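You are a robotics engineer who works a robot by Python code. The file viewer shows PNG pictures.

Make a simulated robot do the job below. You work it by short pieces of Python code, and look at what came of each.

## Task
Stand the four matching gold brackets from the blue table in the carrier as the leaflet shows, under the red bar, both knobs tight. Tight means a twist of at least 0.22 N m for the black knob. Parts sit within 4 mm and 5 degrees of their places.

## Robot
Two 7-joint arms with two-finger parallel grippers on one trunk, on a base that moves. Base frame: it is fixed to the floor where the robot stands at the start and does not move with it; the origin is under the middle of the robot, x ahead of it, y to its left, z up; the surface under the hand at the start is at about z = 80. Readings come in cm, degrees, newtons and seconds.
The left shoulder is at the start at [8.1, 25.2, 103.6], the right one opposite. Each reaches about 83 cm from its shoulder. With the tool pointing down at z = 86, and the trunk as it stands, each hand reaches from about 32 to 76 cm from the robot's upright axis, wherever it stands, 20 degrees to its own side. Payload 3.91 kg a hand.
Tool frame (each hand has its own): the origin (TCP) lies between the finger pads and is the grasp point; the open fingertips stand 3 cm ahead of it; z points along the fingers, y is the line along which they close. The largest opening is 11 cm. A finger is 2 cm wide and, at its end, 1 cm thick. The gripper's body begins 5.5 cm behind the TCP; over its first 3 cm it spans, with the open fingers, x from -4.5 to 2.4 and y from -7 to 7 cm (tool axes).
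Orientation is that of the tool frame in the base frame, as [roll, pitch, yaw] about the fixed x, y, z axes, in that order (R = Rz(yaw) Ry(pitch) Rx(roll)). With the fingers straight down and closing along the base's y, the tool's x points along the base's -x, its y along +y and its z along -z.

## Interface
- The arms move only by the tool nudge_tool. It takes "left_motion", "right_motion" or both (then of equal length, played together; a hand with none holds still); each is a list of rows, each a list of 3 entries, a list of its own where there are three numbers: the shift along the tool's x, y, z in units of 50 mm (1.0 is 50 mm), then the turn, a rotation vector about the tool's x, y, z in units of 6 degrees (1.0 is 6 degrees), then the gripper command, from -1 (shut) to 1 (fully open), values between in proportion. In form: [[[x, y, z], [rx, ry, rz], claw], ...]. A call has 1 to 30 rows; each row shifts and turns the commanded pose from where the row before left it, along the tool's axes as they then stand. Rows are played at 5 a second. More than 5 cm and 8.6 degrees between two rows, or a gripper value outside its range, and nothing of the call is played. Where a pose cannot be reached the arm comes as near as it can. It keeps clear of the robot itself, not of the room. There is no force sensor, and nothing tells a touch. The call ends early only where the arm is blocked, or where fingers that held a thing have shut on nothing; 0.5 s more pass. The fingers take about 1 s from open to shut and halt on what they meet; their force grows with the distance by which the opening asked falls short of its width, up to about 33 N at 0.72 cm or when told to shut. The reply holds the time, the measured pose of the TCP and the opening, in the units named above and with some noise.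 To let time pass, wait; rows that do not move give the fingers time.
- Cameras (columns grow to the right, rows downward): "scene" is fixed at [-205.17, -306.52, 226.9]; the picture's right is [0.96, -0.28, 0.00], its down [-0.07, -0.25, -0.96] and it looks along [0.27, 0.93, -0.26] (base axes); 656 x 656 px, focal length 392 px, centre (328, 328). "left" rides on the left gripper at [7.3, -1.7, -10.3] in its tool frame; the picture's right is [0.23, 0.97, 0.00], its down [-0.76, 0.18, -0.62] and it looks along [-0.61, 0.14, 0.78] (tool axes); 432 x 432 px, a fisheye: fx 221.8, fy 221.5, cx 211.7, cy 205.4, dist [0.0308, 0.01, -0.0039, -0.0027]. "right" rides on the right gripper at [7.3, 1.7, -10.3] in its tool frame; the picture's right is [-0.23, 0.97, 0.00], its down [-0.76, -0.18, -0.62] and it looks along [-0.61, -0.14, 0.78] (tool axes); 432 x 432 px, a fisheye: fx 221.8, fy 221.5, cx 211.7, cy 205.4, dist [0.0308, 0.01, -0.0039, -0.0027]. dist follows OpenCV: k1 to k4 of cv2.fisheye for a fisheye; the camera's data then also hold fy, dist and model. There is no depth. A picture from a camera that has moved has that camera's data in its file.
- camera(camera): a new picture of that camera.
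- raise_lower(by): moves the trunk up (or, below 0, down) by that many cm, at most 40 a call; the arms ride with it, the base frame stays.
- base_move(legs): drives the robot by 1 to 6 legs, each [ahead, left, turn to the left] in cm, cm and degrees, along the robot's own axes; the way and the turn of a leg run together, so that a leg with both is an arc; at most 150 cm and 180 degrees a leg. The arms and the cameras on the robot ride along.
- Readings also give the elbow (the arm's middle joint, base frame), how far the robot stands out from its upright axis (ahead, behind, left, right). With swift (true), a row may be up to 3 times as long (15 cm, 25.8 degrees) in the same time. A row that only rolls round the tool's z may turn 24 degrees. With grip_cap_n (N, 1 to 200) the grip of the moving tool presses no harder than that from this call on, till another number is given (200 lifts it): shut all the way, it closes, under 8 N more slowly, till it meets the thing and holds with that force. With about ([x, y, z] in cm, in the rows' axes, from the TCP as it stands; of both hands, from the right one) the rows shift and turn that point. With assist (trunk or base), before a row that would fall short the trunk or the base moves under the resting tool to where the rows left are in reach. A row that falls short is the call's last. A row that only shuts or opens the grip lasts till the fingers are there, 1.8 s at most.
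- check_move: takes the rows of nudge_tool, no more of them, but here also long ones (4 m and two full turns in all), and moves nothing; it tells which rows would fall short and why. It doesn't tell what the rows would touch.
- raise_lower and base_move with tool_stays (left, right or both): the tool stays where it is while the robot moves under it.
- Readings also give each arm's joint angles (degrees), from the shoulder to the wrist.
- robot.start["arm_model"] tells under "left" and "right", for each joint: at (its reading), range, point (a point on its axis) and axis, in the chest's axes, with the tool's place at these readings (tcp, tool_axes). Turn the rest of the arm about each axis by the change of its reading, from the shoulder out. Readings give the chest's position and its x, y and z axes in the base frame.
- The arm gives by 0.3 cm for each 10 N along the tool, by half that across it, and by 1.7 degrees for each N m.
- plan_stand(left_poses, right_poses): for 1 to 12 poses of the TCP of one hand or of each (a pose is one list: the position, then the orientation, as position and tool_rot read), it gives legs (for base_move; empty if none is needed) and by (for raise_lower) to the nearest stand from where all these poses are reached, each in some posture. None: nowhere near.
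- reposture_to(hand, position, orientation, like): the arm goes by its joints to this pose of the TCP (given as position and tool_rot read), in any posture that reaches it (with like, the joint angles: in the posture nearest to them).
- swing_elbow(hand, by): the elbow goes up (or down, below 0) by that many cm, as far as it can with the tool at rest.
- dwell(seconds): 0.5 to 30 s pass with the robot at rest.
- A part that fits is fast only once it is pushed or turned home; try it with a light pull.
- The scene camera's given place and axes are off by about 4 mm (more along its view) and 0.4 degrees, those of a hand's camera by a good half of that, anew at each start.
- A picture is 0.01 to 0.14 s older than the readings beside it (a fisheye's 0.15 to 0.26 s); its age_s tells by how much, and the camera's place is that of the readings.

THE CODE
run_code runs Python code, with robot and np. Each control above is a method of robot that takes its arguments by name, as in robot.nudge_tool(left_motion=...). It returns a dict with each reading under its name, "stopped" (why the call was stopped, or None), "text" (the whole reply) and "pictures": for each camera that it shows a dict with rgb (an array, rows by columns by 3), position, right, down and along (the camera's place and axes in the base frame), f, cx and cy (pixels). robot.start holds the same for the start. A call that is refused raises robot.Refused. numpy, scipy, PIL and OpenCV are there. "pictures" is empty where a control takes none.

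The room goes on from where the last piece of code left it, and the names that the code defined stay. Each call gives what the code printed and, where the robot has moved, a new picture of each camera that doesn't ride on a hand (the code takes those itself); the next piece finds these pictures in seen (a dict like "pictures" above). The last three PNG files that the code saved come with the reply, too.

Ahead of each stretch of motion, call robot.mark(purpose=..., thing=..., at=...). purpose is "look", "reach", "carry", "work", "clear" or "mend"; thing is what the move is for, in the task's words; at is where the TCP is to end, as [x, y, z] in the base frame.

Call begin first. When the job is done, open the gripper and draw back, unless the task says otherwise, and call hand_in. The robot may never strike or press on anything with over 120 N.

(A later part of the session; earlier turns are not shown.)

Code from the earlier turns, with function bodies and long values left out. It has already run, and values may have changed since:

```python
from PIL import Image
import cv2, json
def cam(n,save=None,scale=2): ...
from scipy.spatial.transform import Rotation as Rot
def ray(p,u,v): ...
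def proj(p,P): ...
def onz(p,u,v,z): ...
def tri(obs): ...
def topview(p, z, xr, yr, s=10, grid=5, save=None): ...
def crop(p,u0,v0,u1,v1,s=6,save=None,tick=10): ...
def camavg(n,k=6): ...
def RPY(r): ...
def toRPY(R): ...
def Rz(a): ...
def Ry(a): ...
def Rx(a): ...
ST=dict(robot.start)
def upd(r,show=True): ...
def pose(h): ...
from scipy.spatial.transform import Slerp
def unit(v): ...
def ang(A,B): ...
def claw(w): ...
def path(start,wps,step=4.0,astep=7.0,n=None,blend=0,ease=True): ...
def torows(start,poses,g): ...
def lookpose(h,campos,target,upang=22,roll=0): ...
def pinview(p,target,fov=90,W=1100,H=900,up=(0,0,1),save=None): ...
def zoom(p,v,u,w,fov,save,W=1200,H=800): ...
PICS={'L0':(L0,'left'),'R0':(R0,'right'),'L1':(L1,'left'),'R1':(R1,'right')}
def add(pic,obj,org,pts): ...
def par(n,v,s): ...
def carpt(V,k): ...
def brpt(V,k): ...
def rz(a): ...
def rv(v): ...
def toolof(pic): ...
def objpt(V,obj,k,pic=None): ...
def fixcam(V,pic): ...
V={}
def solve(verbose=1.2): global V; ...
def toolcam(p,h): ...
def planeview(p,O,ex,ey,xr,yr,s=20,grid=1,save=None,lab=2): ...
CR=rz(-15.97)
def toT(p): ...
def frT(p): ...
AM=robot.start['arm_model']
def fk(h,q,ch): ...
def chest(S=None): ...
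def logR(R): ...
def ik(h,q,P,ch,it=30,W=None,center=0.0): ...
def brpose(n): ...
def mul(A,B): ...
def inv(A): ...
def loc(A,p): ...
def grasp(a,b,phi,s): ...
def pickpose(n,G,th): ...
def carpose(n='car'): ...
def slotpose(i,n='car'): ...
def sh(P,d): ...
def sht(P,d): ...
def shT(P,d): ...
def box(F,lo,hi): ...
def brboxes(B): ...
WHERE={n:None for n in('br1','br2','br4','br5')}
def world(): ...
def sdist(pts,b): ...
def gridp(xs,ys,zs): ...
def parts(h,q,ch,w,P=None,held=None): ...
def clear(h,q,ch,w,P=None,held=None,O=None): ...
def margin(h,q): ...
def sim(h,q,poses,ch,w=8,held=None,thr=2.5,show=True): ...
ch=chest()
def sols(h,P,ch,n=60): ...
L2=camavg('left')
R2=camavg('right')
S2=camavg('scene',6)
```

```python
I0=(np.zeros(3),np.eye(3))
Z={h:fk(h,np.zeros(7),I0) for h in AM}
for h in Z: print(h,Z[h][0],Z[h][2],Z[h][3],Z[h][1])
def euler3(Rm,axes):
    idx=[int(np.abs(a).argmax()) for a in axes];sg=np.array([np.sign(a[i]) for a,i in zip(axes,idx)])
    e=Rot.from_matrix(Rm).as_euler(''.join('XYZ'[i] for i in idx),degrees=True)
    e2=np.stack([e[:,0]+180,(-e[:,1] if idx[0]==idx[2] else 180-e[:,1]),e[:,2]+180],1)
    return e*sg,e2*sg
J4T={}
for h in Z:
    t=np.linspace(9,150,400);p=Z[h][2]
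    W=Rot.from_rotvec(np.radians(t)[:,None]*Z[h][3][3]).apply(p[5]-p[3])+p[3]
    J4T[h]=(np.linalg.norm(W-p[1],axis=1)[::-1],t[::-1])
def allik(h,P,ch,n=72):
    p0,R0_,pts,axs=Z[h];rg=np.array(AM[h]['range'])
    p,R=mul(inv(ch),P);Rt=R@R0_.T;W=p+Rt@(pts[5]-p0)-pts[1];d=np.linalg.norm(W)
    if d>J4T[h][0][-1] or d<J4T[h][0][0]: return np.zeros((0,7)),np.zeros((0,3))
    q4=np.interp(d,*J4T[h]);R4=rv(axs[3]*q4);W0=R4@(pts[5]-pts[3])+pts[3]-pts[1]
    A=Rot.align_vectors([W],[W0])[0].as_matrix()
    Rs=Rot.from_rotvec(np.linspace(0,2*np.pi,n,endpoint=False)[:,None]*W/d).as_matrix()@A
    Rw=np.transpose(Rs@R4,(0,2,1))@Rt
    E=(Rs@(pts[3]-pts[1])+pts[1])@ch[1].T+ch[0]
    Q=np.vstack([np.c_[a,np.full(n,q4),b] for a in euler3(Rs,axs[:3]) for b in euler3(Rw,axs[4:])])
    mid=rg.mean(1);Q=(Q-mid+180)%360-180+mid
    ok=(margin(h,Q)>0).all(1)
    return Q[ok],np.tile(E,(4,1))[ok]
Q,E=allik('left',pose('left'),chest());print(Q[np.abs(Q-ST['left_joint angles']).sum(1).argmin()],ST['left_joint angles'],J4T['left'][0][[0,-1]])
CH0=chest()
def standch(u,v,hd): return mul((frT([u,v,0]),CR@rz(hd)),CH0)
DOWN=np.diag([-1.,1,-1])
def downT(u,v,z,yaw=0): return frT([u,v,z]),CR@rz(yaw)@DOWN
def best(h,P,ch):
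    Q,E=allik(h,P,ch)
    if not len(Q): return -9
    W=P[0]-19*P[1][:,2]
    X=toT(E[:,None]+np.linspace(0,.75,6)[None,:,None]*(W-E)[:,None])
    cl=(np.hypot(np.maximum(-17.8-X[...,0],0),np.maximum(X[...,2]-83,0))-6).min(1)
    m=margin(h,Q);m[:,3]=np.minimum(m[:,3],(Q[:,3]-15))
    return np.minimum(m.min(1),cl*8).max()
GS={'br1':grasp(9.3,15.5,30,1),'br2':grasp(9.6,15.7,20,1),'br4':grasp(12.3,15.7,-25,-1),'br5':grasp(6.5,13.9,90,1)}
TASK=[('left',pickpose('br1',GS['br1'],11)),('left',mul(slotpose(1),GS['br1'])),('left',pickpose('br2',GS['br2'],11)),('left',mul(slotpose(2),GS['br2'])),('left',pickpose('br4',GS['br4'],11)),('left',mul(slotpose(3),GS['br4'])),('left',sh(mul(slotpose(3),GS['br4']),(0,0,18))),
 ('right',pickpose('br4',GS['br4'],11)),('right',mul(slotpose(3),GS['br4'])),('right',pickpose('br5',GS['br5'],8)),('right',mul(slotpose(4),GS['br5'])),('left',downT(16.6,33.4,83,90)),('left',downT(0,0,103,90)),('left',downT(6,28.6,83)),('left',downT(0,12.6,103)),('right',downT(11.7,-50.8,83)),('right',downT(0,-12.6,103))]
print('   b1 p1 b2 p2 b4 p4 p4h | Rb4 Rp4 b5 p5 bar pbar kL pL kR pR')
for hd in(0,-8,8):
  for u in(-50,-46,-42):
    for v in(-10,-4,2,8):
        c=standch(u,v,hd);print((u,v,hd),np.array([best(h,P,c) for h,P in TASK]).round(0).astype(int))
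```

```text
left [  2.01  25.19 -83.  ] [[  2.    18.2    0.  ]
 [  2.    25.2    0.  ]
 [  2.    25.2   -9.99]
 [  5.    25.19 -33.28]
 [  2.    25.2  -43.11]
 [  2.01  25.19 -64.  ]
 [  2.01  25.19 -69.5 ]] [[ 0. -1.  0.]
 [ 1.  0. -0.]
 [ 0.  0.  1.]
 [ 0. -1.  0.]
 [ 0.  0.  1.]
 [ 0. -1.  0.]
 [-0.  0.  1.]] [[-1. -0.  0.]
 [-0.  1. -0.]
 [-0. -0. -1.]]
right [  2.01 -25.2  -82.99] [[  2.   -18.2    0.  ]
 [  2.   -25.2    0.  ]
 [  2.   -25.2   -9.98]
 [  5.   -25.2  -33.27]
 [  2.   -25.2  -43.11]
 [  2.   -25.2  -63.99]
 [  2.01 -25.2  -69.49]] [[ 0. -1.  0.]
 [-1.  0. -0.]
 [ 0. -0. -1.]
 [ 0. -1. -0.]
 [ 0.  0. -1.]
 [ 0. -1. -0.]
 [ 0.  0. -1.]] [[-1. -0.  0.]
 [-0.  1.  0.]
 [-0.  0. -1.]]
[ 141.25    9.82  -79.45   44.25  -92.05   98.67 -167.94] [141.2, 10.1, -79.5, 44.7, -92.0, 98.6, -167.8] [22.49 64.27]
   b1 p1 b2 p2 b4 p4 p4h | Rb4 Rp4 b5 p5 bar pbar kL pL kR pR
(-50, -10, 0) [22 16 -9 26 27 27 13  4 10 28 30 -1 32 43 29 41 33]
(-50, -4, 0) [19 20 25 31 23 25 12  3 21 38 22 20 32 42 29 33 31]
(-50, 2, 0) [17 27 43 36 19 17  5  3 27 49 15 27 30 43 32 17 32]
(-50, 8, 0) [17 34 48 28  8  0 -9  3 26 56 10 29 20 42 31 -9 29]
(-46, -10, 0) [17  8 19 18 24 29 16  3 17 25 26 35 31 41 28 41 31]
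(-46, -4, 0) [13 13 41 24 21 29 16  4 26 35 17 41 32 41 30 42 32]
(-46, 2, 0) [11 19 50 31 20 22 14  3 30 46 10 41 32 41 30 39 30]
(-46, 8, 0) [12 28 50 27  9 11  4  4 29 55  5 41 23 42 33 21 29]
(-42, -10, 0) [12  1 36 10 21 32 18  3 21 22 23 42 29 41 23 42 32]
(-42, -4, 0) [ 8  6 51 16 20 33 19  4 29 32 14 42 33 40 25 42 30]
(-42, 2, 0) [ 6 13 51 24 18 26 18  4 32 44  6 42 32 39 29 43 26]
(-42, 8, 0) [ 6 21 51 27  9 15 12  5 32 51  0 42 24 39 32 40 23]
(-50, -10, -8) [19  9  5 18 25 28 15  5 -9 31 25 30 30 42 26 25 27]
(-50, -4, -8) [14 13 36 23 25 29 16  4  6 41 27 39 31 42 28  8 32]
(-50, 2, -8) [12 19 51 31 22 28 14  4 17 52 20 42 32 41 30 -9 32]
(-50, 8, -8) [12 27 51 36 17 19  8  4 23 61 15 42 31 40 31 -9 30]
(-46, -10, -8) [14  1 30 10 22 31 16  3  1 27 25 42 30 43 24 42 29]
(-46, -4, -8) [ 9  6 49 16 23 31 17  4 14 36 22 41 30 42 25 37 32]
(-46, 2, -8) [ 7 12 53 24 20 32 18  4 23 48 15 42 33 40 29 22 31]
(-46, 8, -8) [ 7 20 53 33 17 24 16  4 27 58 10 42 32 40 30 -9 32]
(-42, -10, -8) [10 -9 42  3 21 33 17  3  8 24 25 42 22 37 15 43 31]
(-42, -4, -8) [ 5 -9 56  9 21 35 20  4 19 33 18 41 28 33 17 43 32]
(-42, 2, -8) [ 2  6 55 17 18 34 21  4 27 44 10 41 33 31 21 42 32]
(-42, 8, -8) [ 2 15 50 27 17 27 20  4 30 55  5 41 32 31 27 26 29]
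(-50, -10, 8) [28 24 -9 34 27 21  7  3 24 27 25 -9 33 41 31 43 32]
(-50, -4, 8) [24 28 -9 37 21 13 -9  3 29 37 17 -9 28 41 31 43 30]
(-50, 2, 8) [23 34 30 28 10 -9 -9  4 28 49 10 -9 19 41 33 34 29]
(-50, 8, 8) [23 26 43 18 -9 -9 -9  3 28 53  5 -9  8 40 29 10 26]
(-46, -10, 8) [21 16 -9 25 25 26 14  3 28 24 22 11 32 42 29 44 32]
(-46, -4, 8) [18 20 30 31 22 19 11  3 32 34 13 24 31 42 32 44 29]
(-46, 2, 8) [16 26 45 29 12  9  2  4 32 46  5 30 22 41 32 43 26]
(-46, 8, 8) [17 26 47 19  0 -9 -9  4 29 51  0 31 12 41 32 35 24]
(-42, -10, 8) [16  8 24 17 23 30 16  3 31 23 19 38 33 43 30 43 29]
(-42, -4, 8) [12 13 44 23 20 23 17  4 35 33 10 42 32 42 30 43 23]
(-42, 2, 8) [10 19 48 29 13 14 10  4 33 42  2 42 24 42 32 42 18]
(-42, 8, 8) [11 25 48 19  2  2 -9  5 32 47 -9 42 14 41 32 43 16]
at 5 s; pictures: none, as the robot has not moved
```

```python
c=standch(-48,-3,0)
def listik(h,P,c,k=4):
    Q,E=allik(h,P,c);m=margin(h,Q).min(1)
    for q,e,mm in list(zip(Q,E,m))[::k]: print('   ',q.round(0),toT(e).round(0),mm.round(0))
for i,nm in enumerate('b1 p1 b2 p2 b4 p4'.split()):
    print(nm);listik(*TASK[i],c)
q=ST['left_joint angles'];P=fk('left',q,c)[:2]
for n,sl in(('br1',1),('br2',2),('br4',3)):
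    PK=pickpose(n,GS[n],11);PP=mul(slotpose(sl),GS[n]);print(n)
    q=sim('left',q,path(P,[sh(sht(PK,(0,0,-7)),(0,0,15)),sht(PK,(0,0,-7)),PK],blend=1),c)
    WHERE[n]='hand'
    q=sim('left',q,path(PK,[sh(PK,(0,0,15)),sh(PP,(0,0,10)),PP]),c,w=.3)
    WHERE[n]=sl;P=sht(PP,(0,0,-8))
for n in WHERE: WHERE[n]=None
print('right',toT(fk('right',ST['right_joint angles'],c)[0]))
for i in(9,10,15,16): print(i);listik(*TASK[i],c)
```

```text
83.] 11.0
    [ 50.  -3. -58.  93.  32. -29.  78.] [-27.  18.  85.] 20.0
    [ 63.   3. -73.  93.  17. -23. 109.] [-21.  21.  88.] 26.0
    [ 77.   5. -88.  93.  -7. -21. 150.] [-16.  22.  93.] 22.0
    [  97.    2. -111.   93.  -33.  -30. -160.] [-11.  20. 102.] 12.0
    [ 109.   -5. -125.   93.  -38.  -39. -139.] [ -9.  17. 109.] 18.0
    [ 120.  -14. -138.   93.  -37.  -48. -121.] [-10.  12. 114.] 9.0
    [  30.  -22.  -34.   93. -143.   47. -142.] [-37.   8.  84.] 1.0
    [  39.  -12.  -46.   93. -142.   38. -125.] [-33.  13.  83.] 11.0
    [  50.   -3.  -58.   93. -148.   29. -102.] [-27.  18.  85.] 16.0
    [  63.    3.  -73.   93. -163.   23.  -71.] [-21.  21.  88.] 1.0
    [  94.    3. -107.   93.  150.   28.   13.] [-11.  21. 101.] 14.0
    [ 107.   -3. -122.   93.  143.   36.   36.] [ -9.  18. 107.] 20.0
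    [ 118.  -12. -135.   93.  142.   46.   55.] [-10.  13. 113.] 11.0
    [ 127.  -23. -146.   93.  145.   55.   70.] [-12.   8. 118.] 0.0
p4
    [ 103.    4.  -70.   67.   93. -114. -114.] [ -9.  22. 108.] 1.0
    [ 113.    6.  -88.   67.  109. -103. -117.] [ -8.  23. 113.] 12.0
    [ 124.    5. -106.   67.  124.  -92. -122.] [ -9.  22. 118.] 23.0
    [ 133.    1. -123.   67.  141.  -84. -130.] [ -9.  20. 123.] 23.0
    [ 141.   -6. -140.   67.  159.  -78. -140.] [-11.  17. 126.] 5.0
    [108.   6. -79.  67. -79. 108.  65.] [ -9.  23. 110.] 7.0
    [119.   6. -97.  67. -63.  97.  61.] [ -8.  23. 115.] 18.0
    [ 129.    3. -115.   67.  -47.   88.   55.] [ -9.  21. 120.] 26.0
    [ 138.   -2. -132.   67.  -30.   81.   46.] [-10.  19. 125.] 15.0
br1
 q [ 124.   46. -147.  127. -164.  112. -123.] err 0.209 marg 0.0 J3 jstep 18 elbowT [-17.  45. 115.] {('finger', 'supbr1'): 2.3, ('finger', 'br1'): 0.6}
 q [ 130.   30. -109.  127. -118.   77.  -78.] err 0.202 marg 0.0 J3 jstep 11 elbowT [-12.  37. 121.] {('finger', 'posts'): 2.4, ('body', 'posts'): 2.5}
br2
 q [  97.   36. -112.    2. -164.  -56. -172.] err 0.741 marg 0.0 J3 jstep 52 elbowT [-15.  39. 104.] {('finger', 'posts'): 0.3, ('finger', 'bar'): 1.7, ('finger', 'br1'): 2.0, ('finger', 'supbr2'): 2.3, ('finger', 'br2'): 0.6, ('body', 'supbr1'): 0.5}
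 q [ 108.   -6. -147.    2. -164.  -81.  -10.] err 1.224 marg 0.0 J3 jstep 21 elbowT [ -9.  17. 107.] {('fore', 'posts'): 1.7}
br4
 q [  95.  -23. -147.    2. -164.  -59.    6.] err 1.174 marg 0.0 J2 jstep 31 elbowT [-15.   8. 101.] {('finger', 'br2'): 2.5, ('finger', 'br4'): 0.6, ('body', 'carrier'): 1.0, ('wrist', 'posts'): -3.5, ('wrist', 'br2'): 1.7, ('fore', 'br1'): -2.2, ('fore', 'br2'): -5.6}
 q [ 113.  -23. -147.    2. -164. -115.  172.] err 1.116 marg 0.0 J2 jstep 12 elbowT [-12.   8. 110.] {('finger', 'posts'): 1.6, ('finger', 'br2'): 1.9, ('wrist', 'posts'): -3.5, ('wrist', 'br2'): 2.4, ('fore', 'br1'): -1.8, ('fore', 'br2'): -5.5}
right [ 13.54 -62.32 120.33]
9
    [ -6.  30.  39. 106. 104. -26.  26.] [-55. -46.  89.] 38.0
    [  6.  18.  47. 106.  90. -42.  30.] [-51. -41.  85.] 38.0
    [ 18.   9.  57. 106.  80. -58.  28.] [-45. -36.  82.] 32.0
    [ 32.   2.  69. 106.  70. -74.  23.] [-37. -32.  81.] 25.0
    [ 47.  -2.  82. 106.  60. -89.  16.] [-30. -30.  83.] 21.0
    [  62.   -2.   95.  106.   48. -103.    7.] [-22. -30.  87.] 12.0
    [  77.    1.  108.  106.   32. -113.   -7.] [-17. -31.  93.] 2.0
    [ 127.   39.  146.  106.  -44. -106.  -75.] [-17. -50. 117.] 1.0
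    [ -52.   72.   34.  106.  -96.  -34. -100.] [-50. -60. 110.] 14.0
    [ -33.   59.   29.  106. -117.  -18.  -89.] [-54. -57. 104.] 33.0
    [-14.  39.  34. 106. 128. -14.  10.] [-56. -50.  94.] 36.0
    [  -3.   27.   41.  106.  -80.   30. -152.] [-54. -45.  88.] 20.0
    [   9.   16.   50.  106.  -93.   46. -150.] [-49. -39.  84.] 22.0
    [  21.    7.   60.  106. -102.   63. -153.] [-43. -35.  82.] 19.0
    [  35.    1.   72.  106. -112.   78. -158.] [-35. -31.  82.] 14.0
    [  50.   -2.   85.  106. -123.   93. -166.] [-28. -30.  84.] 6.0
    [121.  33. 142. 106. 144. 111. 112.] [-15. -48. 114.] 4.0
    [164.  72. 146. 106. 107.  71.  84.] [-34. -60. 119.] 1.0
    [-41.  65.  30. 106.  76.  26.  83.] [-52. -59. 107.] 25.0
    [-26.  52.  30. 106.  36.  12. 112.] [-55. -55. 100.] 38.0
    [ -12.   36.   36.  106.  -62.   18. -162.] [-56. -49.  92.] 10.0
    [ -50.  138.  -33.  106.  -48. -103.  -78.] [-18. -52. 117.] 9.0
    [-38. 125. -29. 106. -60. -89. -88.] [-25. -56. 120.] 22.0
    [-22. 111. -31. 106. -70. -74. -95.] [-32. -60. 120.] 36.0
    [ 19. 100. -58. 106. -80. -58. -99.] [-40. -61. 117.] 38.0
    [ 109.  102. -134.  106.  -90.  -42. -101.] [-47. -61. 113.] 13.0
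    [ 168.  144. -144.  106.  118.  -18.   18.] [-56. -49.  92.] 2.0
    [-48. 135. -32. 106. 129. 100.  99.] [-20. -53. 118.] 12.0
    [-35. 121. -29. 106. 117.  86.  90.] [-26. -57. 120.] 26.0
    [-16. 108. -34. 106. 107.  71.  84.] [-34. -60. 119.] 38.0
    [ 42.  98. -77. 106.  98.  54.  80.] [-42. -61. 116.] 38.0
    [ 120.  105. -142.  106.   87.   38.   79.] [-48. -61. 112.] 5.0
10
    [  2. -20. -33. 126. -64. -24.  30.] [-52. -15.  85.] 3.0
    [  74.   21.  -96.  126.  -45. -104.   84.] [-18. -37.  93.] 11.0
    [ 56.  20. -79. 126. -55. -90.  72.] [-25. -37.  87.] 18.0
    [ 39.  15. -64. 126. -62. -75.  62.] [-33. -34.  83.] 18.0
    [ 24.   5. -51. 126. -66. -58.  53.] [-41. -29.  81.] 18.0
    [ 12.  -7. -40. 126. -68. -41.  44.] [-47. -22.  82.] 16.0
    [   2.  -20.  -33.  126.  116.   24. -150.] [-52. -15.  85.] 3.0
    [ 74.  21. -96. 126. 135. 104. -96.] [-18. -37.  93.] 11.0
    [  56.   20.  -79.  126.  125.   90. -108.] [-25. -37.  87.] 18.0
    [  39.   15.  -64.  126.  118.   75. -118.] [-33. -34.  83.] 18.0
    [  24.    5.  -51.  126.  114.   58. -127.] [-41. -29.  81.] 18.0
    [  12.   -7.  -40.  126.  112.   41. -136.] [-47. -22.  82.] 16.0
15
    [  74.   28.   -5.   56.   23. -105.  -12.] [-18. -43.  97.] 10.0
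    [  75.   19.   12.   56.    3. -107.  -22.] [-16. -40.  96.] 8.0
    [  78.   11.   30.   56.  -18. -106.  -32.] [-15. -36.  96.] 9.0
    [  84.    4.   47.   56.  -37. -101.  -40.] [-13. -32.  98.] 14.0
    [ 91.  -2.  65.  56. -56. -94. -47.] [-11. -30. 101.] 21.0
    [100.  -4.  83.  56. -73. -86. -51.] [-10. -29. 105.] 19.0
    [109.  -4. 101.  56. -90. -76. -53.] [ -9. -29. 109.] 19.0
    [ 117.   -1.  120.   56. -108.  -66.  -51.] [ -8. -30. 113.] 22.0
    [ 124.    5.  137.   56. -128.  -58.  -46.] [ -9. -33. 117.] 10.0
    [ 125.   42. -140.   56.  124.  -60.    1.] [-16. -49. 116.] 7.0
    [ 115.   47. -115.   56.  104.  -69.    6.] [-17. -51. 113.] 32.0
    [102.  49. -87.  56.  87. -78.   7.] [-18. -51. 108.] 37.0
    [ 89.  47. -59.  56.  69. -88.   5.] [-19. -50. 104.] 27.0
    [ 80.  40. -35.  56.  52. -96.  -0.] [-19. -48. 101.] 19.0
    [  75.   32.  -15.   56.   33. -103.   -7.] [-18. -45.  98.] 12.0
    [ 78.  11.  30.  56. 162. 106. 148.] [-15. -36.  96.] 2.0
    [ 84.   4.  47.  56. 143. 101. 140.] [-13. -32.  98.] 14.0
    [ 91.  -2.  65.  56. 124.  94. 133.] [-11. -30. 101.] 21.0
    [100.  -4.  83.  56. 107.  86. 129.] [-10. -29. 105.] 19.0
    [109.  -4. 101.  56.  90.  76. 127.] [ -9. -29. 109.] 19.0
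    [117.  -1. 120.  56.  72.  66. 129.] [ -8. -30. 113.] 22.0
    [124.   5. 137.  56.  52.  58. 134.] [ -9. -33. 117.] 10.0
    [-50. 146.  19.  56. 146. -53.  -7.] [-14. -46. 119.] 1.0
    [-55. 138.  40.  56. 124. -60.   1.] [-16. -49. 116.] 9.0
    [-65. 133.  65.  56. 104. -69.   6.] [-17. -51. 113.] 1.0
16
    [ 166.    8. -144.  101.  145.  -53.   48.] [-19. -31. 138.] 3.0
    [ 156.   19. -128.  101.  126.  -65.   61.] [-16. -36. 134.] 14.0
    [ 142.   26. -109.  101.  111.  -79.   70.] [-13. -40. 127.] 28.0
    [125.  28. -89. 101.  99. -94.  74.] [-11. -41. 119.] 21.0
    [ 109.   25.  -68.  101.   87. -110.   75.] [-11. -40. 112.] 5.0
    [ 162.   14. -136.  101.  -45.   59. -124.] [-17. -34. 136.] 8.0
    [ 149.   23. -119.  101.  -62.   71. -114.] [-14. -39. 130.] 21.0
    [ 134.   28.  -99.  101.  -75.   86. -108.] [-12. -41. 123.] 29.0
    [ 117.   27.  -78.  101.  -87.  102. -105.] [-11. -41. 115.] 13.0
at 5 s; pictures: none, as the robot has not moved
```

```python
def track(h,q,poses,ch):
    mm=99;L=0;q=np.array(q,float);qs=[]
    for P in poses:
        q0=q;q,e=ik(h,q,P,ch,it=12);qs.append(q)
        if e>2e-3: return -1,L,q
        mm=min(mm,margin(h,q).min());L+=np.linalg.norm(q-q0)
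    return mm,L,q
def explore(h,n,sl,G,c,th=11,top=3):
    PK=pickpose(n,G,th);PP=mul(slotpose(sl),G)
    Q,E=allik(h,PK,c,36);ok=margin(h,Q).min(1)>8;out=[]
    ps=path(PK,[sh(PK,(0,0,15)),sh(PP,(0,0,18 if sl>1 else 8)),PP],blend=1,step=5,astep=8)
    back=path(PK,[sht(PK,(0,0,-6)),sh(sht(PK,(0,0,-6)),(0,0,12))])
    for q,e in zip(Q[ok],E[ok]):
        mm,L,q2=track(h,q,ps,c);m2=track(h,q,back,c)[0];out.append((min(mm,m2),L,q,q2,e))
    out.sort(key=lambda o:-o[0])
    for o in out[:top]: print('   m %.0f L %.0f'%o[:2],o[2].round(0),o[3].round(0),toT(o[4]).round(0))
for n,sl,h,opts in(('br1',1,'left',[(9.3,15.5,30),(8.3,14.8,50)]),('br2',2,'left',[(9.6,15.7,20)]),('br4',3,'left',[(12.3,15.7,-25)]),('br5',4,'right',[(6.5,13.9,90)])):
    for o in opts:
        for s in(1,-1):
            print(n,o,s);explore(h,n,sl,grasp(*o,s),c)
```

```text
br1 (9.3, 15.5, 30) 1
   m -1 L 36 [ 10.   7.  10. 129. -40. -50. -44.] [ 30.  12.   8. 144. -28. -82. -63.] [-48.  27.  82.]
   m -1 L 35 [  9.  15.   5. 129. -42. -56. -36.] [ 29.  20.   5. 144. -26. -86. -55.] [-48.  31.  83.]
   m -1 L 35 [  9.  24.   0. 129. -42. -62. -28.] [ 28.  29.   1. 144. -25. -90. -47.] [-48.  36.  84.]
br1 (9.3, 15.5, 30) -1
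   m -1 L 36 [ 10.   7.  10. 129. -40. -50. 136.] [ 30.  12.   8. 144. -28. -82. 117.] [-48.  27.  82.]
   m -1 L 35 [  9.  15.   5. 129. -42. -56. 144.] [ 29.  20.   5. 144. -26. -86. 125.] [-48.  31.  83.]
   m -1 L 35 [  9.  24.   0. 129. -42. -62. 152.] [ 28.  29.   1. 144. -25. -90. 133.] [-48.  36.  84.]
br1 (8.3, 14.8, 50) 1
   m -1 L 34 [  3.  12.  21. 130.  -3. -33. -68.] [ 22.  16.  25. 144.   9. -68. -75.] [-52.  30.  84.]
   m -1 L 34 [ -0.  20.  17. 130. -13. -35. -52.] [ 17.  27.  22. 144.   6. -66. -61.] [-53.  35.  85.]
   m -1 L 35 [ -3.  29.  13. 130. -22. -37. -37.] [ 12.  38.  20. 144.   3. -65. -48.] [-53.  39.  88.]
br1 (8.3, 14.8, 50) -1
   m -1 L 34 [  3.  12.  21. 130.  -3. -33. 112.] [ 22.  16.  25. 144.   9. -68. 105.] [-52.  30.  84.]
   m -1 L 34 [ -0.  20.  17. 130. -13. -35. 128.] [ 17.  27.  22. 144.   6. -66. 119.] [-53.  35.  85.]
   m -1 L 35 [ -3.  29.  13. 130. -22. -37. 143.] [ 12.  38.  20. 144.   3. -65. 132.] [-53.  39.  88.]
br2 (9.6, 15.7, 20) 1
   m 21 L 293 [  98.   59. -109.   52.   47.   35.  -43.] [ 128.   23. -104.  116.   76.  -78.   95.] [-23.  49. 107.]
   m 12 L 318 [ 105.   57. -124.   52.   59.   38.  -48.] [114.  24. -89. 116.  68. -92.  91.] [-22.  49. 109.]
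   m 7 L 310 [ 90.  60. -93.  52.  32.  32. -37.] [ 144.   16. -121.  116.   85.  -60.   99.] [-24.  49. 106.]
br2 (9.6, 15.7, 20) -1
   m 11 L 318 [ 105.   57. -124.   52. -121.  -38.  -48.] [ 114.   24.  -89.  116. -112.   92.   91.] [-22.  49. 109.]
   m 7 L 293 [  98.   59. -109.   52. -133.  -35.  -43.] [ 128.   23. -104.  116. -104.   78.   95.] [-23.  49. 107.]
   m 0 L 305 [  90.   60.  -93.   52. -148.  -32.  -37.] [ 141.   18. -118.  116.  -97.   64.   98.] [-24.  49. 106.]
br4 (12.3, 15.7, -25) 1
   m 11 L 257 [ 109.   -5. -125.   93.  -38.  -39.   41.] [ 129.    3. -115.   67.  133.  -88.   55.] [ -9.  17. 109.]
   m 8 L 271 [ 115.   -9. -131.   93.  -38.  -43.   50.] [ 134.    1. -124.   67.  142.  -84.   50.] [ -9.  15. 112.]
   m 7 L 247 [ 103.   -1. -118.   93.  -36.  -34.   31.] [ 123.    5. -104.   67.  123.  -93.   59.] [-10.  19. 106.]
br4 (12.3, 15.7, -25) -1
   m 11 L 257 [ 109.   -5. -125.   93.  -38.  -39. -139.] [ 129.    3. -115.   67.  133.  -88. -125.] [ -9.  17. 109.]
   m 8 L 271 [ 115.   -9. -131.   93.  -38.  -43. -130.] [ 134.    1. -124.   67.  142.  -84. -130.] [ -9.  15. 112.]
   m 7 L 247 [ 103.   -1. -118.   93.  -36.  -34. -149.] [ 123.    5. -104.   67.  123.  -93. -121.] [-10.  19. 106.]
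br5 (6.5, 13.9, 90) 1
   m -1 L 94 [ -6.  30.  41. 108.  94. -28.  37.] [-16.  53.  40. 144.  18. -35. 110.] [-54. -46.  89.]
   m -1 L 80 [  0.  24.  44. 108.  88. -37.  37.] [ -8.  47.  38. 144.  27. -39.  96.] [-53. -44.  87.]
   m -1 L 71 [  6.  19.  48. 108.  84. -45.  36.] [  0.  39.  36. 144.  35. -44.  83.] [-50. -41.  85.]
br5 (6.5, 13.9, 90) -1
   m -1 L 94 [  -6.   30.   41.  108.   94.  -28. -143.] [-16.  53.  40. 144.  18. -35. -70.] [-54. -46.  89.]
   m -1 L 80 [   0.   24.   44.  108.   88.  -37. -143.] [ -8.  47.  38. 144.  27. -39. -84.] [-53. -44.  87.]
   m -1 L 71 [   6.   19.   48.  108.   84.  -45. -144.] [  0.  39.  36. 144.  35. -44. -97.] [-50. -41.  85.]
at 5 s; pictures: none, as the robot has not moved
```

```python
for st in(None,(-58,-8,0),(-60,-8,8)):
  c=standch(*st) if st else CH0
  print('STAND',st)
  for n,sl,h,opts in(('br1',1,'left',[(9.3,15.5,30,1),(9.3,15.5,30,-1)]),('br5',4,'right',[(6.5,13.9,90,1)])):
    for o in opts:
        print(n,o);explore(h,n,sl,grasp(*o),c,top=6)
```

```text
STAND None
br1 (9.3, 15.5, 30, 1)
   m 10 L 121 [ 115.   13. -131.   86.   15.  -87.   42.] [111. -13. -86.  59.  57. -75.  59.] [-34.  46. 112.]
   m 9 L 122 [ 109.   17. -122.   86.    8.  -89.   35.] [105. -14. -77.  59.  48. -80.  55.] [-35.  48. 109.]
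   m 7 L 123 [ 103.   20. -112.   86.    1.  -89.   28.] [100. -16. -68.  59.  39. -84.  51.] [-37.  49. 106.]
   m 4 L 125 [  97.   22. -102.   86.   -6.  -89.   21.] [ 94. -18. -59.  59.  29. -87.  46.] [-38.  50. 103.]
   m 1 L 126 [ 90.  23. -92.  86. -13. -88.  14.] [ 89. -21. -50.  59.  19. -90.  40.] [-40.  50. 100.]
   m 0 L 199 [ 46. -12. -13.  86. -63. -48. -36.] [ 89. -22. -49.  59.  17. -90.  39.] [-49.  29.  85.]
br1 (9.3, 15.5, 30, -1)
   m 10 L 121 [ 115.   13. -131.   86.   15.  -87. -138.] [ 111.  -13.  -86.   59.   57.  -75. -121.] [-34.  46. 112.]
   m 9 L 122 [ 109.   17. -122.   86.    8.  -89. -145.] [ 105.  -14.  -77.   59.   48.  -80. -125.] [-35.  48. 109.]
   m 7 L 123 [ 103.   20. -112.   86.    1.  -89. -152.] [ 100.  -16.  -68.   59.   39.  -84. -129.] [-37.  49. 106.]
   m 2 L 125 [  97.   22. -102.   86.   -6.  -89. -159.] [  94.  -18.  -59.   59.   29.  -87. -134.] [-38.  50. 103.]
   m -1 L 114 [ 46. -12. -13.  86. -63. -48. 144.] [  79.  -23.  -29.   80.  -21. -105.  172.] [-49.  29.  85.]
   m -1 L 107 [ 48.  -6. -21.  86. -58. -54. 148.] [  79.  -23.  -29.   80.  -21. -105.  172.] [-49.  32.  85.]
br5 (6.5, 13.9, 90, 1)
   m 2 L 277 [ 13.  36.  60.  73.  96. -46.  22.] [ 38.  41. -37. 125. -44. -67.  76.] [-49. -38.  89.]
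   m 2 L 218 [ 51.  27.  90.  73.  52. -80.  11.] [ 22. -13.   5. 125. -20. -29.   5.] [-34. -30.  89.]
   m 2 L 219 [ 44.  27.  85.  73.  59. -75.  15.] [ 22.  -5.  -0. 125. -30. -33.  21.] [-37. -31.  88.]
   m 2 L 222 [ 38.  28.  80.  73.  66. -70.  18.] [ 22.   4.  -6. 125. -37. -38.  35.] [-39. -32.  87.]
   m 2 L 318 [  7.  39.  55.  73. 105. -40.  20.] [ 44.  47. -46. 125. -42. -72.  81.] [-50. -40.  91.]
   m 2 L 228 [ 32.  29.  75.  73.  73. -64.  20.] [ 24.  14. -12. 125. -42. -45.  48.] [-42. -34.  87.]
STAND (-58, -8, 0)
br1 (9.3, 15.5, 30, 1)
   m 11 L 149 [ 109.   65. -124.  110.   -9.  -86.   36.] [110.  38. -87. 110.  57. -82.  74.] [-36.  46. 111.]
   m 9 L 144 [  90.   68. -101.  110.  -14.  -84.   28.] [ 94.  34. -66. 110.  48. -94.  64.] [-38.  47. 107.]
   m 2 L 154 [-51. 127.  27. 110.   0. -87.  53.] [-49. 145.  67. 110.  66. -66.  83.] [-31.  43. 116.]
   m 0 L 143 [ 70.  68. -75. 110. -18. -82.  20.] [  80.   27.  -48.  110.   36. -104.   53.] [-41.  47. 104.]
   m 0 L 181 [ 41.  59. -37. 110. -26. -75.   4.] [  80.   27.  -48.  110.   36. -104.   53.] [-45.  45.  97.]
   m 0 L 160 [ 52.  64. -53. 110. -22. -79.  12.] [  80.   27.  -48.  110.   36. -104.   53.] [-43.  46. 100.]
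br1 (9.3, 15.5, 30, -1)
   m 10 L 149 [ 109.   65. -124.  110.   -9.  -86. -144.] [ 110.   38.  -87.  110.   57.  -82. -106.] [-36.  46. 111.]
   m 3 L 144 [  90.   68. -101.  110.  -14.  -84. -152.] [  94.   34.  -66.  110.   48.  -94. -116.] [-38.  47. 107.]
   m 2 L 154 [ -51.  127.   27.  110.    0.  -87. -127.] [-49. 145.  67. 110.  66. -66. -97.] [-31.  43. 116.]
   m 0 L 151 [  70.   68.  -75.  110.  -18.  -82. -160.] [  85.   30.  -55.  110.   41. -100. -122.] [-41.  47. 104.]
   m 0 L 152 [ -47.  135.   17.  110.    5.  -86. -118.] [-45. 147.  62. 110.  68. -62. -96.] [-28.  40. 119.]
   m -1 L 113 [ 28.  13.  10. 110. -35. -48. 135.] [  68.  -23.    3.  112.  -37. -115.  153.] [-48.  25.  82.]
br5 (6.5, 13.9, 90, 1)
   m 3 L 220 [ 38.  -0.  54. 105.  55. -65.  30.] [ 32. -11. -39. 106. -65. -46.  50.] [-43. -35.  82.]
   m 3 L 262 [  2.  50.  15. 105.  33.  -8. 109.] [ 71.  12. -80. 106. -42. -86.  81.] [-57. -59.  94.]
   m 3 L 219 [ 32.   5.  48. 105.  59. -58.  35.] [ 39.  -4. -47. 106. -61. -55.  56.] [-46. -38.  82.]
   m 3 L 221 [ 27.  10.  42. 105.  61. -51.  40.] [ 45.   1. -53. 106. -58. -62.  61.] [-49. -41.  82.]
   m 3 L 226 [ 22.  16.  37. 105.  64. -44.  46.] [ 50.   5. -58. 106. -55. -68.  65.] [-52. -44.  83.]
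   m 3 L 232 [ 17.  22.  32. 105.  65. -36.  51.] [ 54.   7. -63. 106. -53. -72.  68.] [-54. -47.  84.]
STAND (-60, -8, 8)
br1 (9.3, 15.5, 30, 1)
   m 21 L 134 [ 111.   49. -125.   99.   -4.  -81.   37.] [111.  24. -87.  96.  58. -78.  66.] [-37.  44. 111.]
   m 17 L 133 [ 101.   52. -110.   99.   -9.  -80.   29.] [100.  23. -73.  96.  50. -87.  60.] [-39.  45. 108.]
   m 10 L 132 [ 89.  54. -94.  99. -14. -79.  21.] [ 90.  18. -59.  96.  40. -95.  51.] [-41.  45. 104.]
   m 9 L 134 [ 119.   44. -138.   99.    1.  -81.   45.] [120.  24. -98.  96.  64. -71.  70.] [-35.  43. 114.]
   m 3 L 132 [ 77.  53. -77.  99. -18. -76.  13.] [  80.   11.  -45.   96.   28. -102.   41.] [-43.  45. 101.]
   m 0 L 155 [ 57.  47. -48.  99. -26. -70.  -2.] [  76.    7.  -39.   96.   22. -105.   35.] [-46.  42.  94.]
br1 (9.3, 15.5, 30, -1)
   m 14 L 134 [ 111.   49. -125.   99.   -4.  -81. -143.] [ 111.   24.  -87.   96.   58.  -78. -114.] [-37.  44. 111.]
   m 9 L 134 [ 119.   44. -138.   99.    1.  -81. -135.] [ 120.   24.  -98.   96.   64.  -71. -110.] [-35.  43. 114.]
   m 6 L 133 [ 101.   52. -110.   99.   -9.  -80. -151.] [ 101.   23.  -73.   96.   50.  -87. -120.] [-39.  45. 108.]
   m 0 L 134 [  89.   54.  -94.   99.  -14.  -79. -159.] [  92.   19.  -62.   96.   43.  -93. -126.] [-41.  45. 104.]
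   m 0 L 155 [ 39.   6.   3.  99. 142.  44. -49.] [ 64. -23.  -8.  96. 162. 106.  -0.] [-48.  23.  83.]
   m 0 L 149 [ 39.  14.  -3.  99. 142.  49. -40.] [ 64. -23.  -8.  96. 162. 106.  -0.] [-48.  27.  83.]
br5 (6.5, 13.9, 90, 1)
   m 0 L 225 [ 38.   2.  65. 105.  56. -68.  29.] [ 30. -10. -30. 109. -65. -44.  48.] [-42. -34.  82.]
   m 0 L 224 [ 32.   5.  59. 105.  60. -61.  34.] [ 36.  -1. -38. 109. -62. -55.  55.] [-45. -37.  82.]
   m 0 L 227 [ 25.   9.  54. 105.  63. -54.  38.] [ 42.   5. -45. 109. -59. -63.  60.] [-48. -40.  82.]
   m 0 L 233 [ 19.  14.  48. 105.  66. -46.  43.] [ 47.  10. -51. 109. -56. -69.  64.] [-51. -43.  83.]
   m 0 L 240 [ 13.  19.  44. 105.  68. -39.  47.] [ 52.  13. -57. 109. -53. -74.  68.] [-53. -46.  84.]
   m 0 L 249 [  8.  25.  39. 105.  70. -31.  53.] [ 56.  15. -61. 109. -51. -77.  71.] [-55. -49.  86.]
at 5 s; pictures: none, as the robot has not moved
```

```python
ch=chest()
G1=grasp(9.7,15.6,22,1)
explore('left','br1',1,G1,ch,top=4)
PK=pickpose('br1',G1,11);PP=mul(slotpose(1),G1)
pre=sht(PK,(0,0,-7));hi=sh(sht(PK,(0,0,-8)),(0,0,10))
def nearest(h,P,q,ch):
    Q,E=allik(h,P,ch,180);return Q[np.linalg.norm(Q-q,axis=1).argmin()]
qk=nearest('left',PK,[112,12,-128,86,12,-92,40],ch)
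qh=track('left',qk,path(PK,[pre,hi]),ch)[2];print(qk,qh,toT(hi[0]))
q=sim('left',qh,path(hi,[pre,PK],blend=1),ch,thr=4)
WHERE['br1']='hand'
q=sim('left',q,path(PK,[sh(PK,(0,0,12)),shT(PP,(0,12,22)),sh(PP,(0,0,22)),PP],blend=1),ch,w=.3,held=G1,thr=4)
WHERE['br1']=None
q0=np.array(ST['left_joint angles'])
for t in np.linspace(0,1,7): f=fk('left',q0+(qh-q0)*t,ch);print(toT(f[0]),f[1][:,2]@CR)
```

```text
m 5 L 121 [ 117.    6. -137.   79. -152.   89. -134.] [ 115.  -18.  -90.   46. -108.   75. -129.] [-33.  42. 113.]
   m 5 L 121 [ 117.    6. -137.   79.   28.  -89.   46.] [115. -18. -90.  46.  72. -75.  51.] [-33.  42. 113.]
   m 4 L 122 [ 113.   10. -128.   79.   20.  -92.   40.] [110. -18. -81.  46.  62. -79.  49.] [-33.  44. 110.]
   m 3 L 123 [ 107.   13. -119.   79.   12.  -94.   34.] [106. -19. -72.  46.  52. -83.  46.] [-35.  46. 108.]
[ 110.57   11.15 -124.61   79.13   16.86  -92.7    37.51] [ 122.25   13.05 -117.11  101.05   24.98 -109.62   33.3 ] [-9.43 34.91 99.34]
 q [ 111.   11. -125.   79.   17.  -93.   38.] err 0.000 marg 6.0 J6 jstep 6 elbowT [-34.  45. 109.] {('finger', 'table'): 2.8, ('finger', 'supbr1'): 2.4, ('finger', 'br1'): 0.3, ('body', 'table'): 3.9, ('body', 'br1'): 3.8}
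 q [116. -18. -93.  46.  75. -74.  51.] err 0.047 marg 0.0 J2 jstep 17 elbowT [-31.  28. 114.] {('finger', 'posts'): 3.2, ('body', 'posts'): 2.1, ('held', 'table'): 0.6, ('held', 'carrier'): -0.0, ('held', 'posts'): 2.5, ('held', 'supbr1'): 2.1}
[ -3.46  36.04 125.89] [ 0.36  0.03 -0.93]
[  1.63  23.58 124.29] [ 0.58 -0.42 -0.7 ]
[  2.82  14.61 125.09] [ 0.64 -0.71 -0.3 ]
[  3.93  12.89 124.88] [ 0.76 -0.65  0.07]
[  5.04  17.88 119.35] [ 0.95 -0.27  0.17]
[  1.58  26.46 108.66] [ 0.97  0.25 -0.03]
[-9.43 34.91 99.34] [ 0.65  0.73 -0.19]
at 5 s; pictures: none, as the robot has not moved
```

```python
hi=sh(sht(PK,(0,0,-7)),(0,0,8));hi=(hi[0],rz(-12)@hi[1])
carry1=path(PK,[sh(PK,(0,0,8)),shT(PP,(0,10,22)),sh(PP,(0,0,22)),PP],blend=1,step=5,astep=8)
back1=path(PK,[pre,hi])
def bestq(h,PK,paths,c,n=36,filt=None):
    Q,E=allik(h,PK,c,n);ok=margin(h,Q).min(1)>10;out=[(-9,0,np.zeros(7),np.zeros(7))]
    for q in Q[ok]:
        if filt and not filt(q): continue
        rs=[track(h,q,p,c) for p in paths];out.append((min(r[0] for r in rs),rs[0][1],q,rs[0][2]))
    return max(out,key=lambda o:o[0])
for st in[(-60,-8,8),(-56,-8,8),(-56,-12,8),(-56,-12,16),(-52,-12,16),(-52,-8,16),(-56,-6,16),(-58,-12,0)]:
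    o=bestq('left',PK,[carry1,back1],standch(*st),filt=lambda q:q[5]<0 and q[0]>60);print(st,'%.0f %.0f'%o[:2],o[2].round(0),o[3].round(0))
```

```text
(-60, -8, 8) 16 162 [ 109.   45. -121.   95.    2.  -88.   36.] [111.  21. -85.  88.  66. -82.  59.]
(-56, -8, 8) 12 169 [ 110.   49. -124.  104.   -0.  -92.   38.] [113.  25. -87.  99.  67. -83.  67.]
(-56, -12, 8) 15 173 [ 114.   52. -129.  101.   -0.  -86.   40.] [119.  31. -96. 101.  72. -75.  65.]
(-56, -12, 16) 17 166 [ 107.   42. -118.   94.   -2.  -83.   33.] [110.  19. -84.  91.  66. -82.  56.]
(-52, -12, 16) 17 174 [ 109.   47. -122.  102.   -4.  -87.   35.] [112.  23. -87. 102.  67. -82.  63.]
(-52, -8, 16) 12 171 [ 114.   40. -130.  105.    2.  -93.   41.] [116.  17. -91. 100.  69. -80.  68.]
(-56, -6, 16) 13 162 [ 111.   35. -124.   97.    4.  -91.   37.] [111.  11. -85.  88.  65. -83.  61.]
(-58, -12, 0) 15 178 [ 110.   64. -125.  104.   -3.  -87.   38.] [118.  41. -94. 105.  70. -77.  66.]
at 5 s; pictures: none, as the robot has not moved
```

```python
for g5 in[(6.8,13.7,90,1),(6.6,13.5,80,1),(1.9,9.2,65,1)]:
  G5=grasp(*g5);PK5=pickpose('br5',G5,10);PP5=mul(slotpose(4),G5)
  carry5=path(PK5,[shT(PK5,(3,4,12)),shT(PP5,(8,-22,22)),sh(PP5,(0,0,22)),PP5],blend=1,step=5,astep=8)
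  back5=path(PK5,[sht(PK5,(0,0,-7))])
  print(g5,toT(PK5[0]))
  for st in[(-60,-8,8),(-57,-12,16),(-60,-12,8),(-60,-12,0)]:
    c=standch(*st)
    o=bestq('right',PK5,[carry5,back5],c,n=24,filt=lambda q:q[1]<90);print(st,'%.0f %.0f'%o[:2],o[2].round(0),o[3].round(0))
  sim('right',o[2],[PK5]+back5,c,thr=3)
```

```text
(6.8, 13.7, 90, 1) [ -7.92 -59.98  86.84]
(-60, -8, 8) 14 228 [ 28.   7.  56. 105.  63. -56.  34.] [ 43.   6. -46. 109. -58. -63.  61.]
(-57, -12, 16) 1 325 [-24.  33.  39. 116.  22.  -4. 118.] [ 68.  22. -77. 114. -46. -99.  80.]
(-60, -12, 8) 12 231 [ 19.   8.  46. 110.  61. -45.  44.] [ 51.   5. -55. 103. -57. -71.  67.]
(-60, -12, 0) 19 227 [ 12.  36.  15. 107.  43. -19.  85.] [ 66.   4. -72.  95. -47. -78.  77.]
 q [ -3.  35.  24. 118.  46. -17.  86.] err 0.000 marg 26.0 J4 jstep 8 elbowT [-64. -57.  90.] {('finger', 'table'): 1.8, ('finger', 'supbr5'): 0.5, ('finger', 'br5'): 1.4, ('body', 'table'): 2.8, ('body', 'wood'): 0.8, ('body', 'br5'): 1.2}
(6.6, 13.5, 80, 1) [ -8.09 -59.74  87.18]
(-60, -8, 8) 15 221 [ 38.   6.  66. 100.  65. -76.  24.] [ 48.   7. -48. 112. -44. -74.  55.]
(-57, -12, 16) 2 243 [ 49.  -1.  92. 111.  57. -97.  17.] [ 35.  -1. -39. 117. -57. -71.  48.]
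(-60, -12, 8) 13 225 [ 29.   5.  56. 106.  67. -65.  31.] [ 56.   6. -57. 106. -43. -80.  62.]
(-60, -12, 0) 18 227 [ 23.  18.  32. 103.  72. -46.  39.] [ 66.   2. -69.  98. -37. -81.  70.]
 q [ 13.  17.  39. 112.  78. -49.  39.] err 0.000 marg 32.0 J4 jstep 5 elbowT [-59. -49.  83.] {('finger', 'table'): 2.2, ('finger', 'supbr5'): 0.2, ('finger', 'br5'): 1.1, ('body', 'wood'): -0.4, ('body', 'br5'): 2.0, ('wrist', 'wood'): 2.5}
(1.9, 9.2, 65, 1) [-12.74 -55.36  87.93]
(-60, -8, 8) 1 245 [ 35.   6.  68. 104.  73. -92.  23.] [ 45.   7. -50. 117. -35. -86.  52.]
(-57, -12, 16) -1 72 [-22.  24.  49. 115. 120. -37.  14.] [-66.  54.  72. 137. 164.   6. -10.]
(-60, -12, 8) 4 226 [  47.   -5.   77.  111.   62. -104.   18.] [ 46.   0. -51. 111. -39. -86.  52.]
(-60, -12, 0) 6 212 [ 44.  -6.  61. 108.  62. -95.  20.] [ 50.  -4. -57. 104. -36. -83.  53.]
 q [  40.   -3.   68.  113.   69. -102.   23.] err 0.000 marg 13.0 J6 jstep 4 elbowT [-45. -38.  82.] {('finger', 'table'): 2.9, ('finger', 'supbr5'): 0.7, ('finger', 'br5'): 0.6, ('body', 'wood'): 3.0}
at 5 s; pictures: none, as the robot has not moved
```

```python
def leg_to(u,v,hd):
    x,y,h=ST['robot x, y, heading'];d=frT([u,v,0])-[x,y,0];th=hd-15.97-h
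    l=rz(-h-th/2)@d/np.sinc(th/360);return [float(l[0]),float(l[1]),float(th)]
robot.mark(purpose='reach',thing='gold bracket (near left)',at=hi[0].tolist())
r=upd(robot.base_move(legs=[leg_to(-60,-10,5)]))
ch=chest()
L3=camavg('left');R3=camavg('right')
o=bestq('left',PK,[carry1,back1],ch,n=72,filt=lambda q:q[5]<0 and q[0]>80);print(o)
qh=track('left',o[2],back1,ch)[2];print(qh)
q0=np.array(ST['left_joint angles'])
for t in np.linspace(0,1,7): f=fk('left',q0+(qh-q0)*t,ch);print(toT(f[0]),f[1][:,2]@CR)
Image.fromarray(np.hstack([L3['rgb'],R3['rgb']])).resize((1728,864),Image.LANCZOS).save('a.png')
```

```text
time: 7.2
left_position: [65.67, -16.83, 125.99]
left_tool_rot: [174.8, 20.6, 144.6]
left_grip_width: 11.0
left_joint angles: [141.3, 10.1, -79.5, 44.7, -92.0, 98.6, -167.8]
left_elbow: [39.72, 4.17, 129.14]
right_position: [47.75, -86.42, 120.49]
right_tool_rot: [-166.6, 44.4, 162.8]
right_grip_width: 11.02
right_joint angles: [-5.0, 123.3, 32.0, 73.3, 94.2, -54.3, 20.7]
right_elbow: [7.21, -71.12, 129.67]
trunk travel left (down, up): [-40.7, 10.7]
robot x, y, heading: [-1.28, -16.61, -10.9]
stands out: [70.1, 28.8, 35.5, 66.5]
chest position: [2.98, -17.19, 115.29]
chest axes: [[0.8816, -0.171, -0.4399], [0.1903, 0.9817, -0.0002], [0.4319, -0.0836, 0.898]]
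(np.float64(17.07729709616092), np.float64(165.95208362180455), array([ 112.84,   49.86, -127.55,   96.66,    2.61,  -85.9 ,   39.32]), array([117.24,  28.85, -93.49,  92.92,  71.51, -76.08,  61.91]))
[ 126.98   61.92 -129.92  122.27   -1.56  -87.43   28.21]
[  4.31   7.93 126.06] [ 0.36 -0.03 -0.93]
[  8.03   3.91 123.73] [ 0.54 -0.39 -0.75]
[  8.86   1.97 121.97] [ 0.61 -0.65 -0.45]
[  8.79   4.68 119.88] [ 0.73 -0.68 -0.12]
[  7.96  12.79 115.26] [ 0.91 -0.42  0.08]
[  3.28  24.51 106.78] [1.   0.07 0.02]
[-8.78 35.64 97.15] [ 0.79  0.58 -0.19]
at 7 s; pictures: scene, a.png
```

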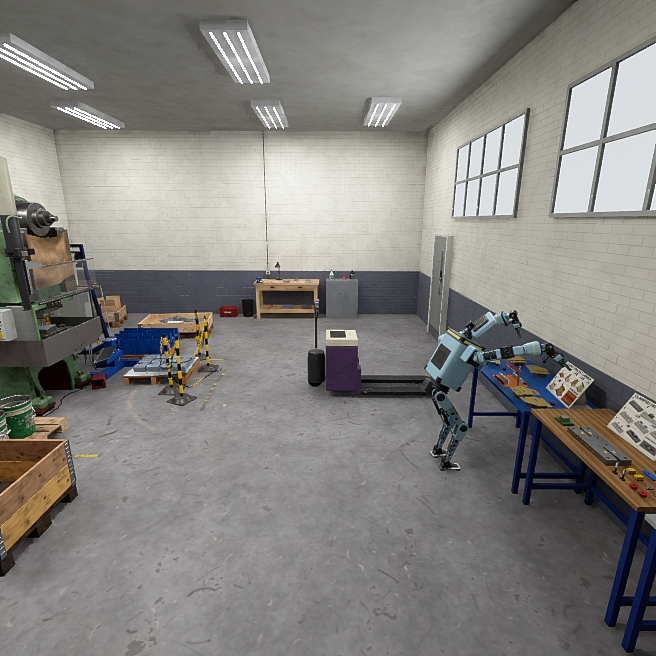

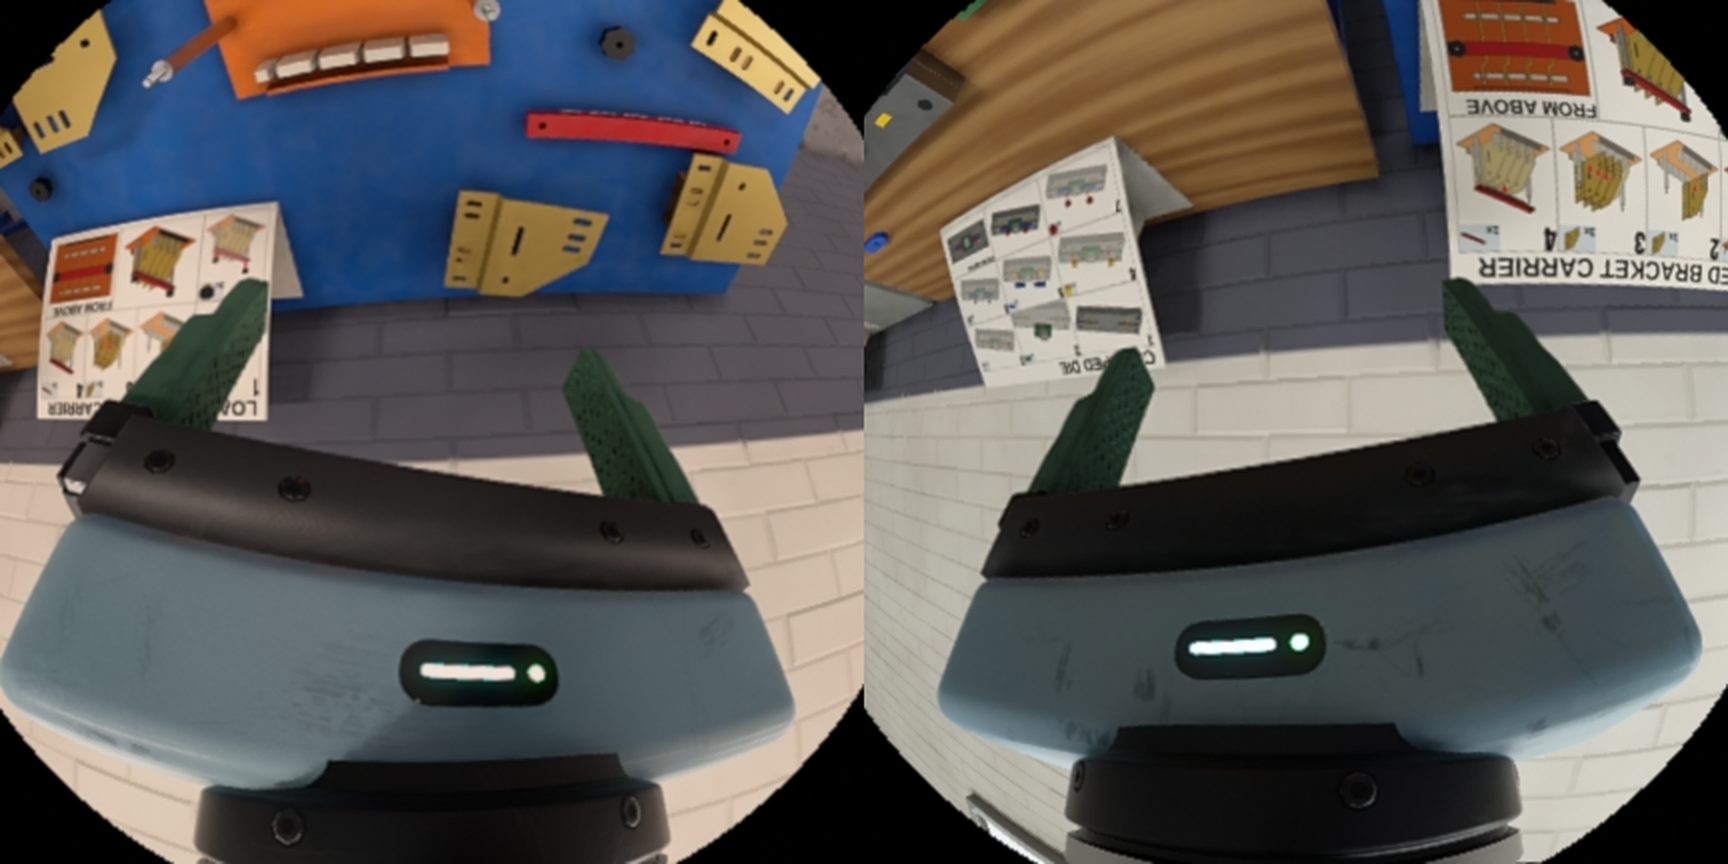

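```python
r=upd(robot.reposture_to(hand='left',position=hi[0].tolist(),orientation=toRPY(hi[1]).tolist(),like=qh.tolist()))
L4=camavg('left')
PICS.update(L2=(L2,'left'),L3=(L3,'left'),L4=(L4,'left'))
BRK=['P0','P1','P2','P3','P4','P5','P6','P7','P8']
CARK=['NR','NL','FL','FR','kR','kL','oL','oR','f1','f2','f3','f4','r1','r2','r3','r4','pRb','pRs','pRt','pLb','pLs','pLt']
def overlay(pic,org,size,objs,save,extra=None):
    u0,v0,s=org;c=fixcam(V,pic);im=crop(c,u0,v0,u0+size[0],v0+size[1],s,tick=0)
    pts={}
    for o in objs:
        ks=CARK if o.startswith('car') else ['hL','hR'] if o.startswith('bar') else BRK+['hole','slot'] if o.startswith('br') else ['top']
        for k in ks: pts[o+'.'+k]=objpt(V,o,k,pic)
    pts.update(extra or {})
    out={}
    for k,X in pts.items():
        x,y=(proj(c,X)-[u0,v0])*s
        if 0<=x<im.shape[1] and 0<=y<im.shape[0]:
            cv2.circle(im,(int(round(x)),int(round(y))),2,(0,255,255),-1);cv2.putText(im,k.split('.')[-1],(int(x)+6,int(y)-6),0,.4,(0,255,255),1);out[k]=(int(round(x)),int(round(y)))
    Image.fromarray(im).save(save);print(pic,org,out)
overlay('L4',(40,0,4),(330,260),['br1','br2','bar','knL'],'a.png')
overlay('L3',(0,0,5),(260,130),['car','br4'],'b.png')
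overlay('L3',(210,0,6),(222,160),['br1','br2','bar','knL'],'c.png')
```

```text
time: 12.6
left_position: [60.65, 13.35, 97.06]
left_tool_rot: [101.0, 0.2, 110.1]
left_grip_width: 11.0
left_joint angles: [122.1, 63.9, -123.8, 122.6, -2.9, -87.2, 25.3]
left_elbow: [31.65, 32.31, 114.3]
right_position: [47.74, -86.45, 120.5]
right_tool_rot: [-166.7, 44.4, 162.8]
right_grip_width: 11.02
right_joint angles: [-5.0, 123.3, 32.0, 73.3, 94.2, -54.3, 20.6]
right_elbow: [6.84, -71.14, 129.78]
trunk travel left (down, up): [-40.7, 10.7]
robot x, y, heading: [-1.28, -16.62, -10.9]
stands out: [65.8, 28.8, 61.6, 66.6]
chest position: [2.98, -17.21, 115.29]
chest axes: [[0.8816, -0.171, -0.44], [0.1904, 0.9817, 0.0], [0.432, -0.0837, 0.898]]
L4 (40, 0, 4) {'br1.P2': (172, 422), 'br1.P3': (265, 586), 'br1.P4': (242, 589), 'br1.P5': (289, 663), 'br1.P6': (496, 310), 'br1.P7': (488, 222), 'br1.P8': (513, 213), 'br1.hole': (288, 410), 'br1.slot': (417, 239), 'br2.P0': (628, 412), 'br2.P1': (616, 350), 'br2.P2': (547, 407), 'br2.P3': (503, 528), 'br2.P4': (478, 534), 'br2.P5': (448, 621), 'br2.P6': (521, 676), 'br2.P7': (541, 613), 'br2.P8': (559, 608), 'br2.hole': (537, 489), 'br2.slot': (559, 532), 'bar.hL': (437, 483), 'bar.hR': (282, 1003), 'knL.top': (198, 856)}
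L3 (0, 0, 5) {'car.FL': (1219, 166), 'car.FR': (591, 255), 'car.oL': (1117, 177), 'car.oR': (666, 243), 'car.r1': (1009, 134), 'car.r2': (894, 149), 'car.r3': (783, 167), 'car.r4': (677, 190), 'car.pRb': (572, 65), 'car.pRs': (403, 186), 'car.pRt': (364, 217), 'car.pLs': (1208, 31), 'car.pLt': (1220, 48), 'br4.P0': (102, 392), 'br4.P1': (218, 348), 'br4.P2': (290, 153), 'br4.P3': (245, 27), 'br4.P4': (254, 9), 'br4.hole': (210, 116), 'br4.slot': (98, 170)}
L3 (210, 0, 6) {'br1.P3': (879, 41), 'br1.P4': (857, 47), 'br1.P5': (801, 142), 'br1.P6': (1095, 348), 'br1.P7': (1151, 273), 'br1.P8': (1173, 272), 'br1.hole': (988, 18), 'br1.slot': (1118, 125), 'br2.P0': (1027, 800), 'br2.P1': (1096, 675), 'br2.P2': (1038, 512), 'br2.P3': (923, 492), 'br2.P4': (901, 478), 'br2.P5': (816, 466), 'br2.P6': (712, 767), 'br2.P7': (787, 770), 'br2.P8': (804, 784), 'br2.hole': (958, 563), 'br2.slot': (904, 688), 'bar.hL': (915, 431), 'bar.hR': (363, 383), 'knL.top': (588, 141)}
at 13 s; pictures: scene, a.png, b.png, c.png
```

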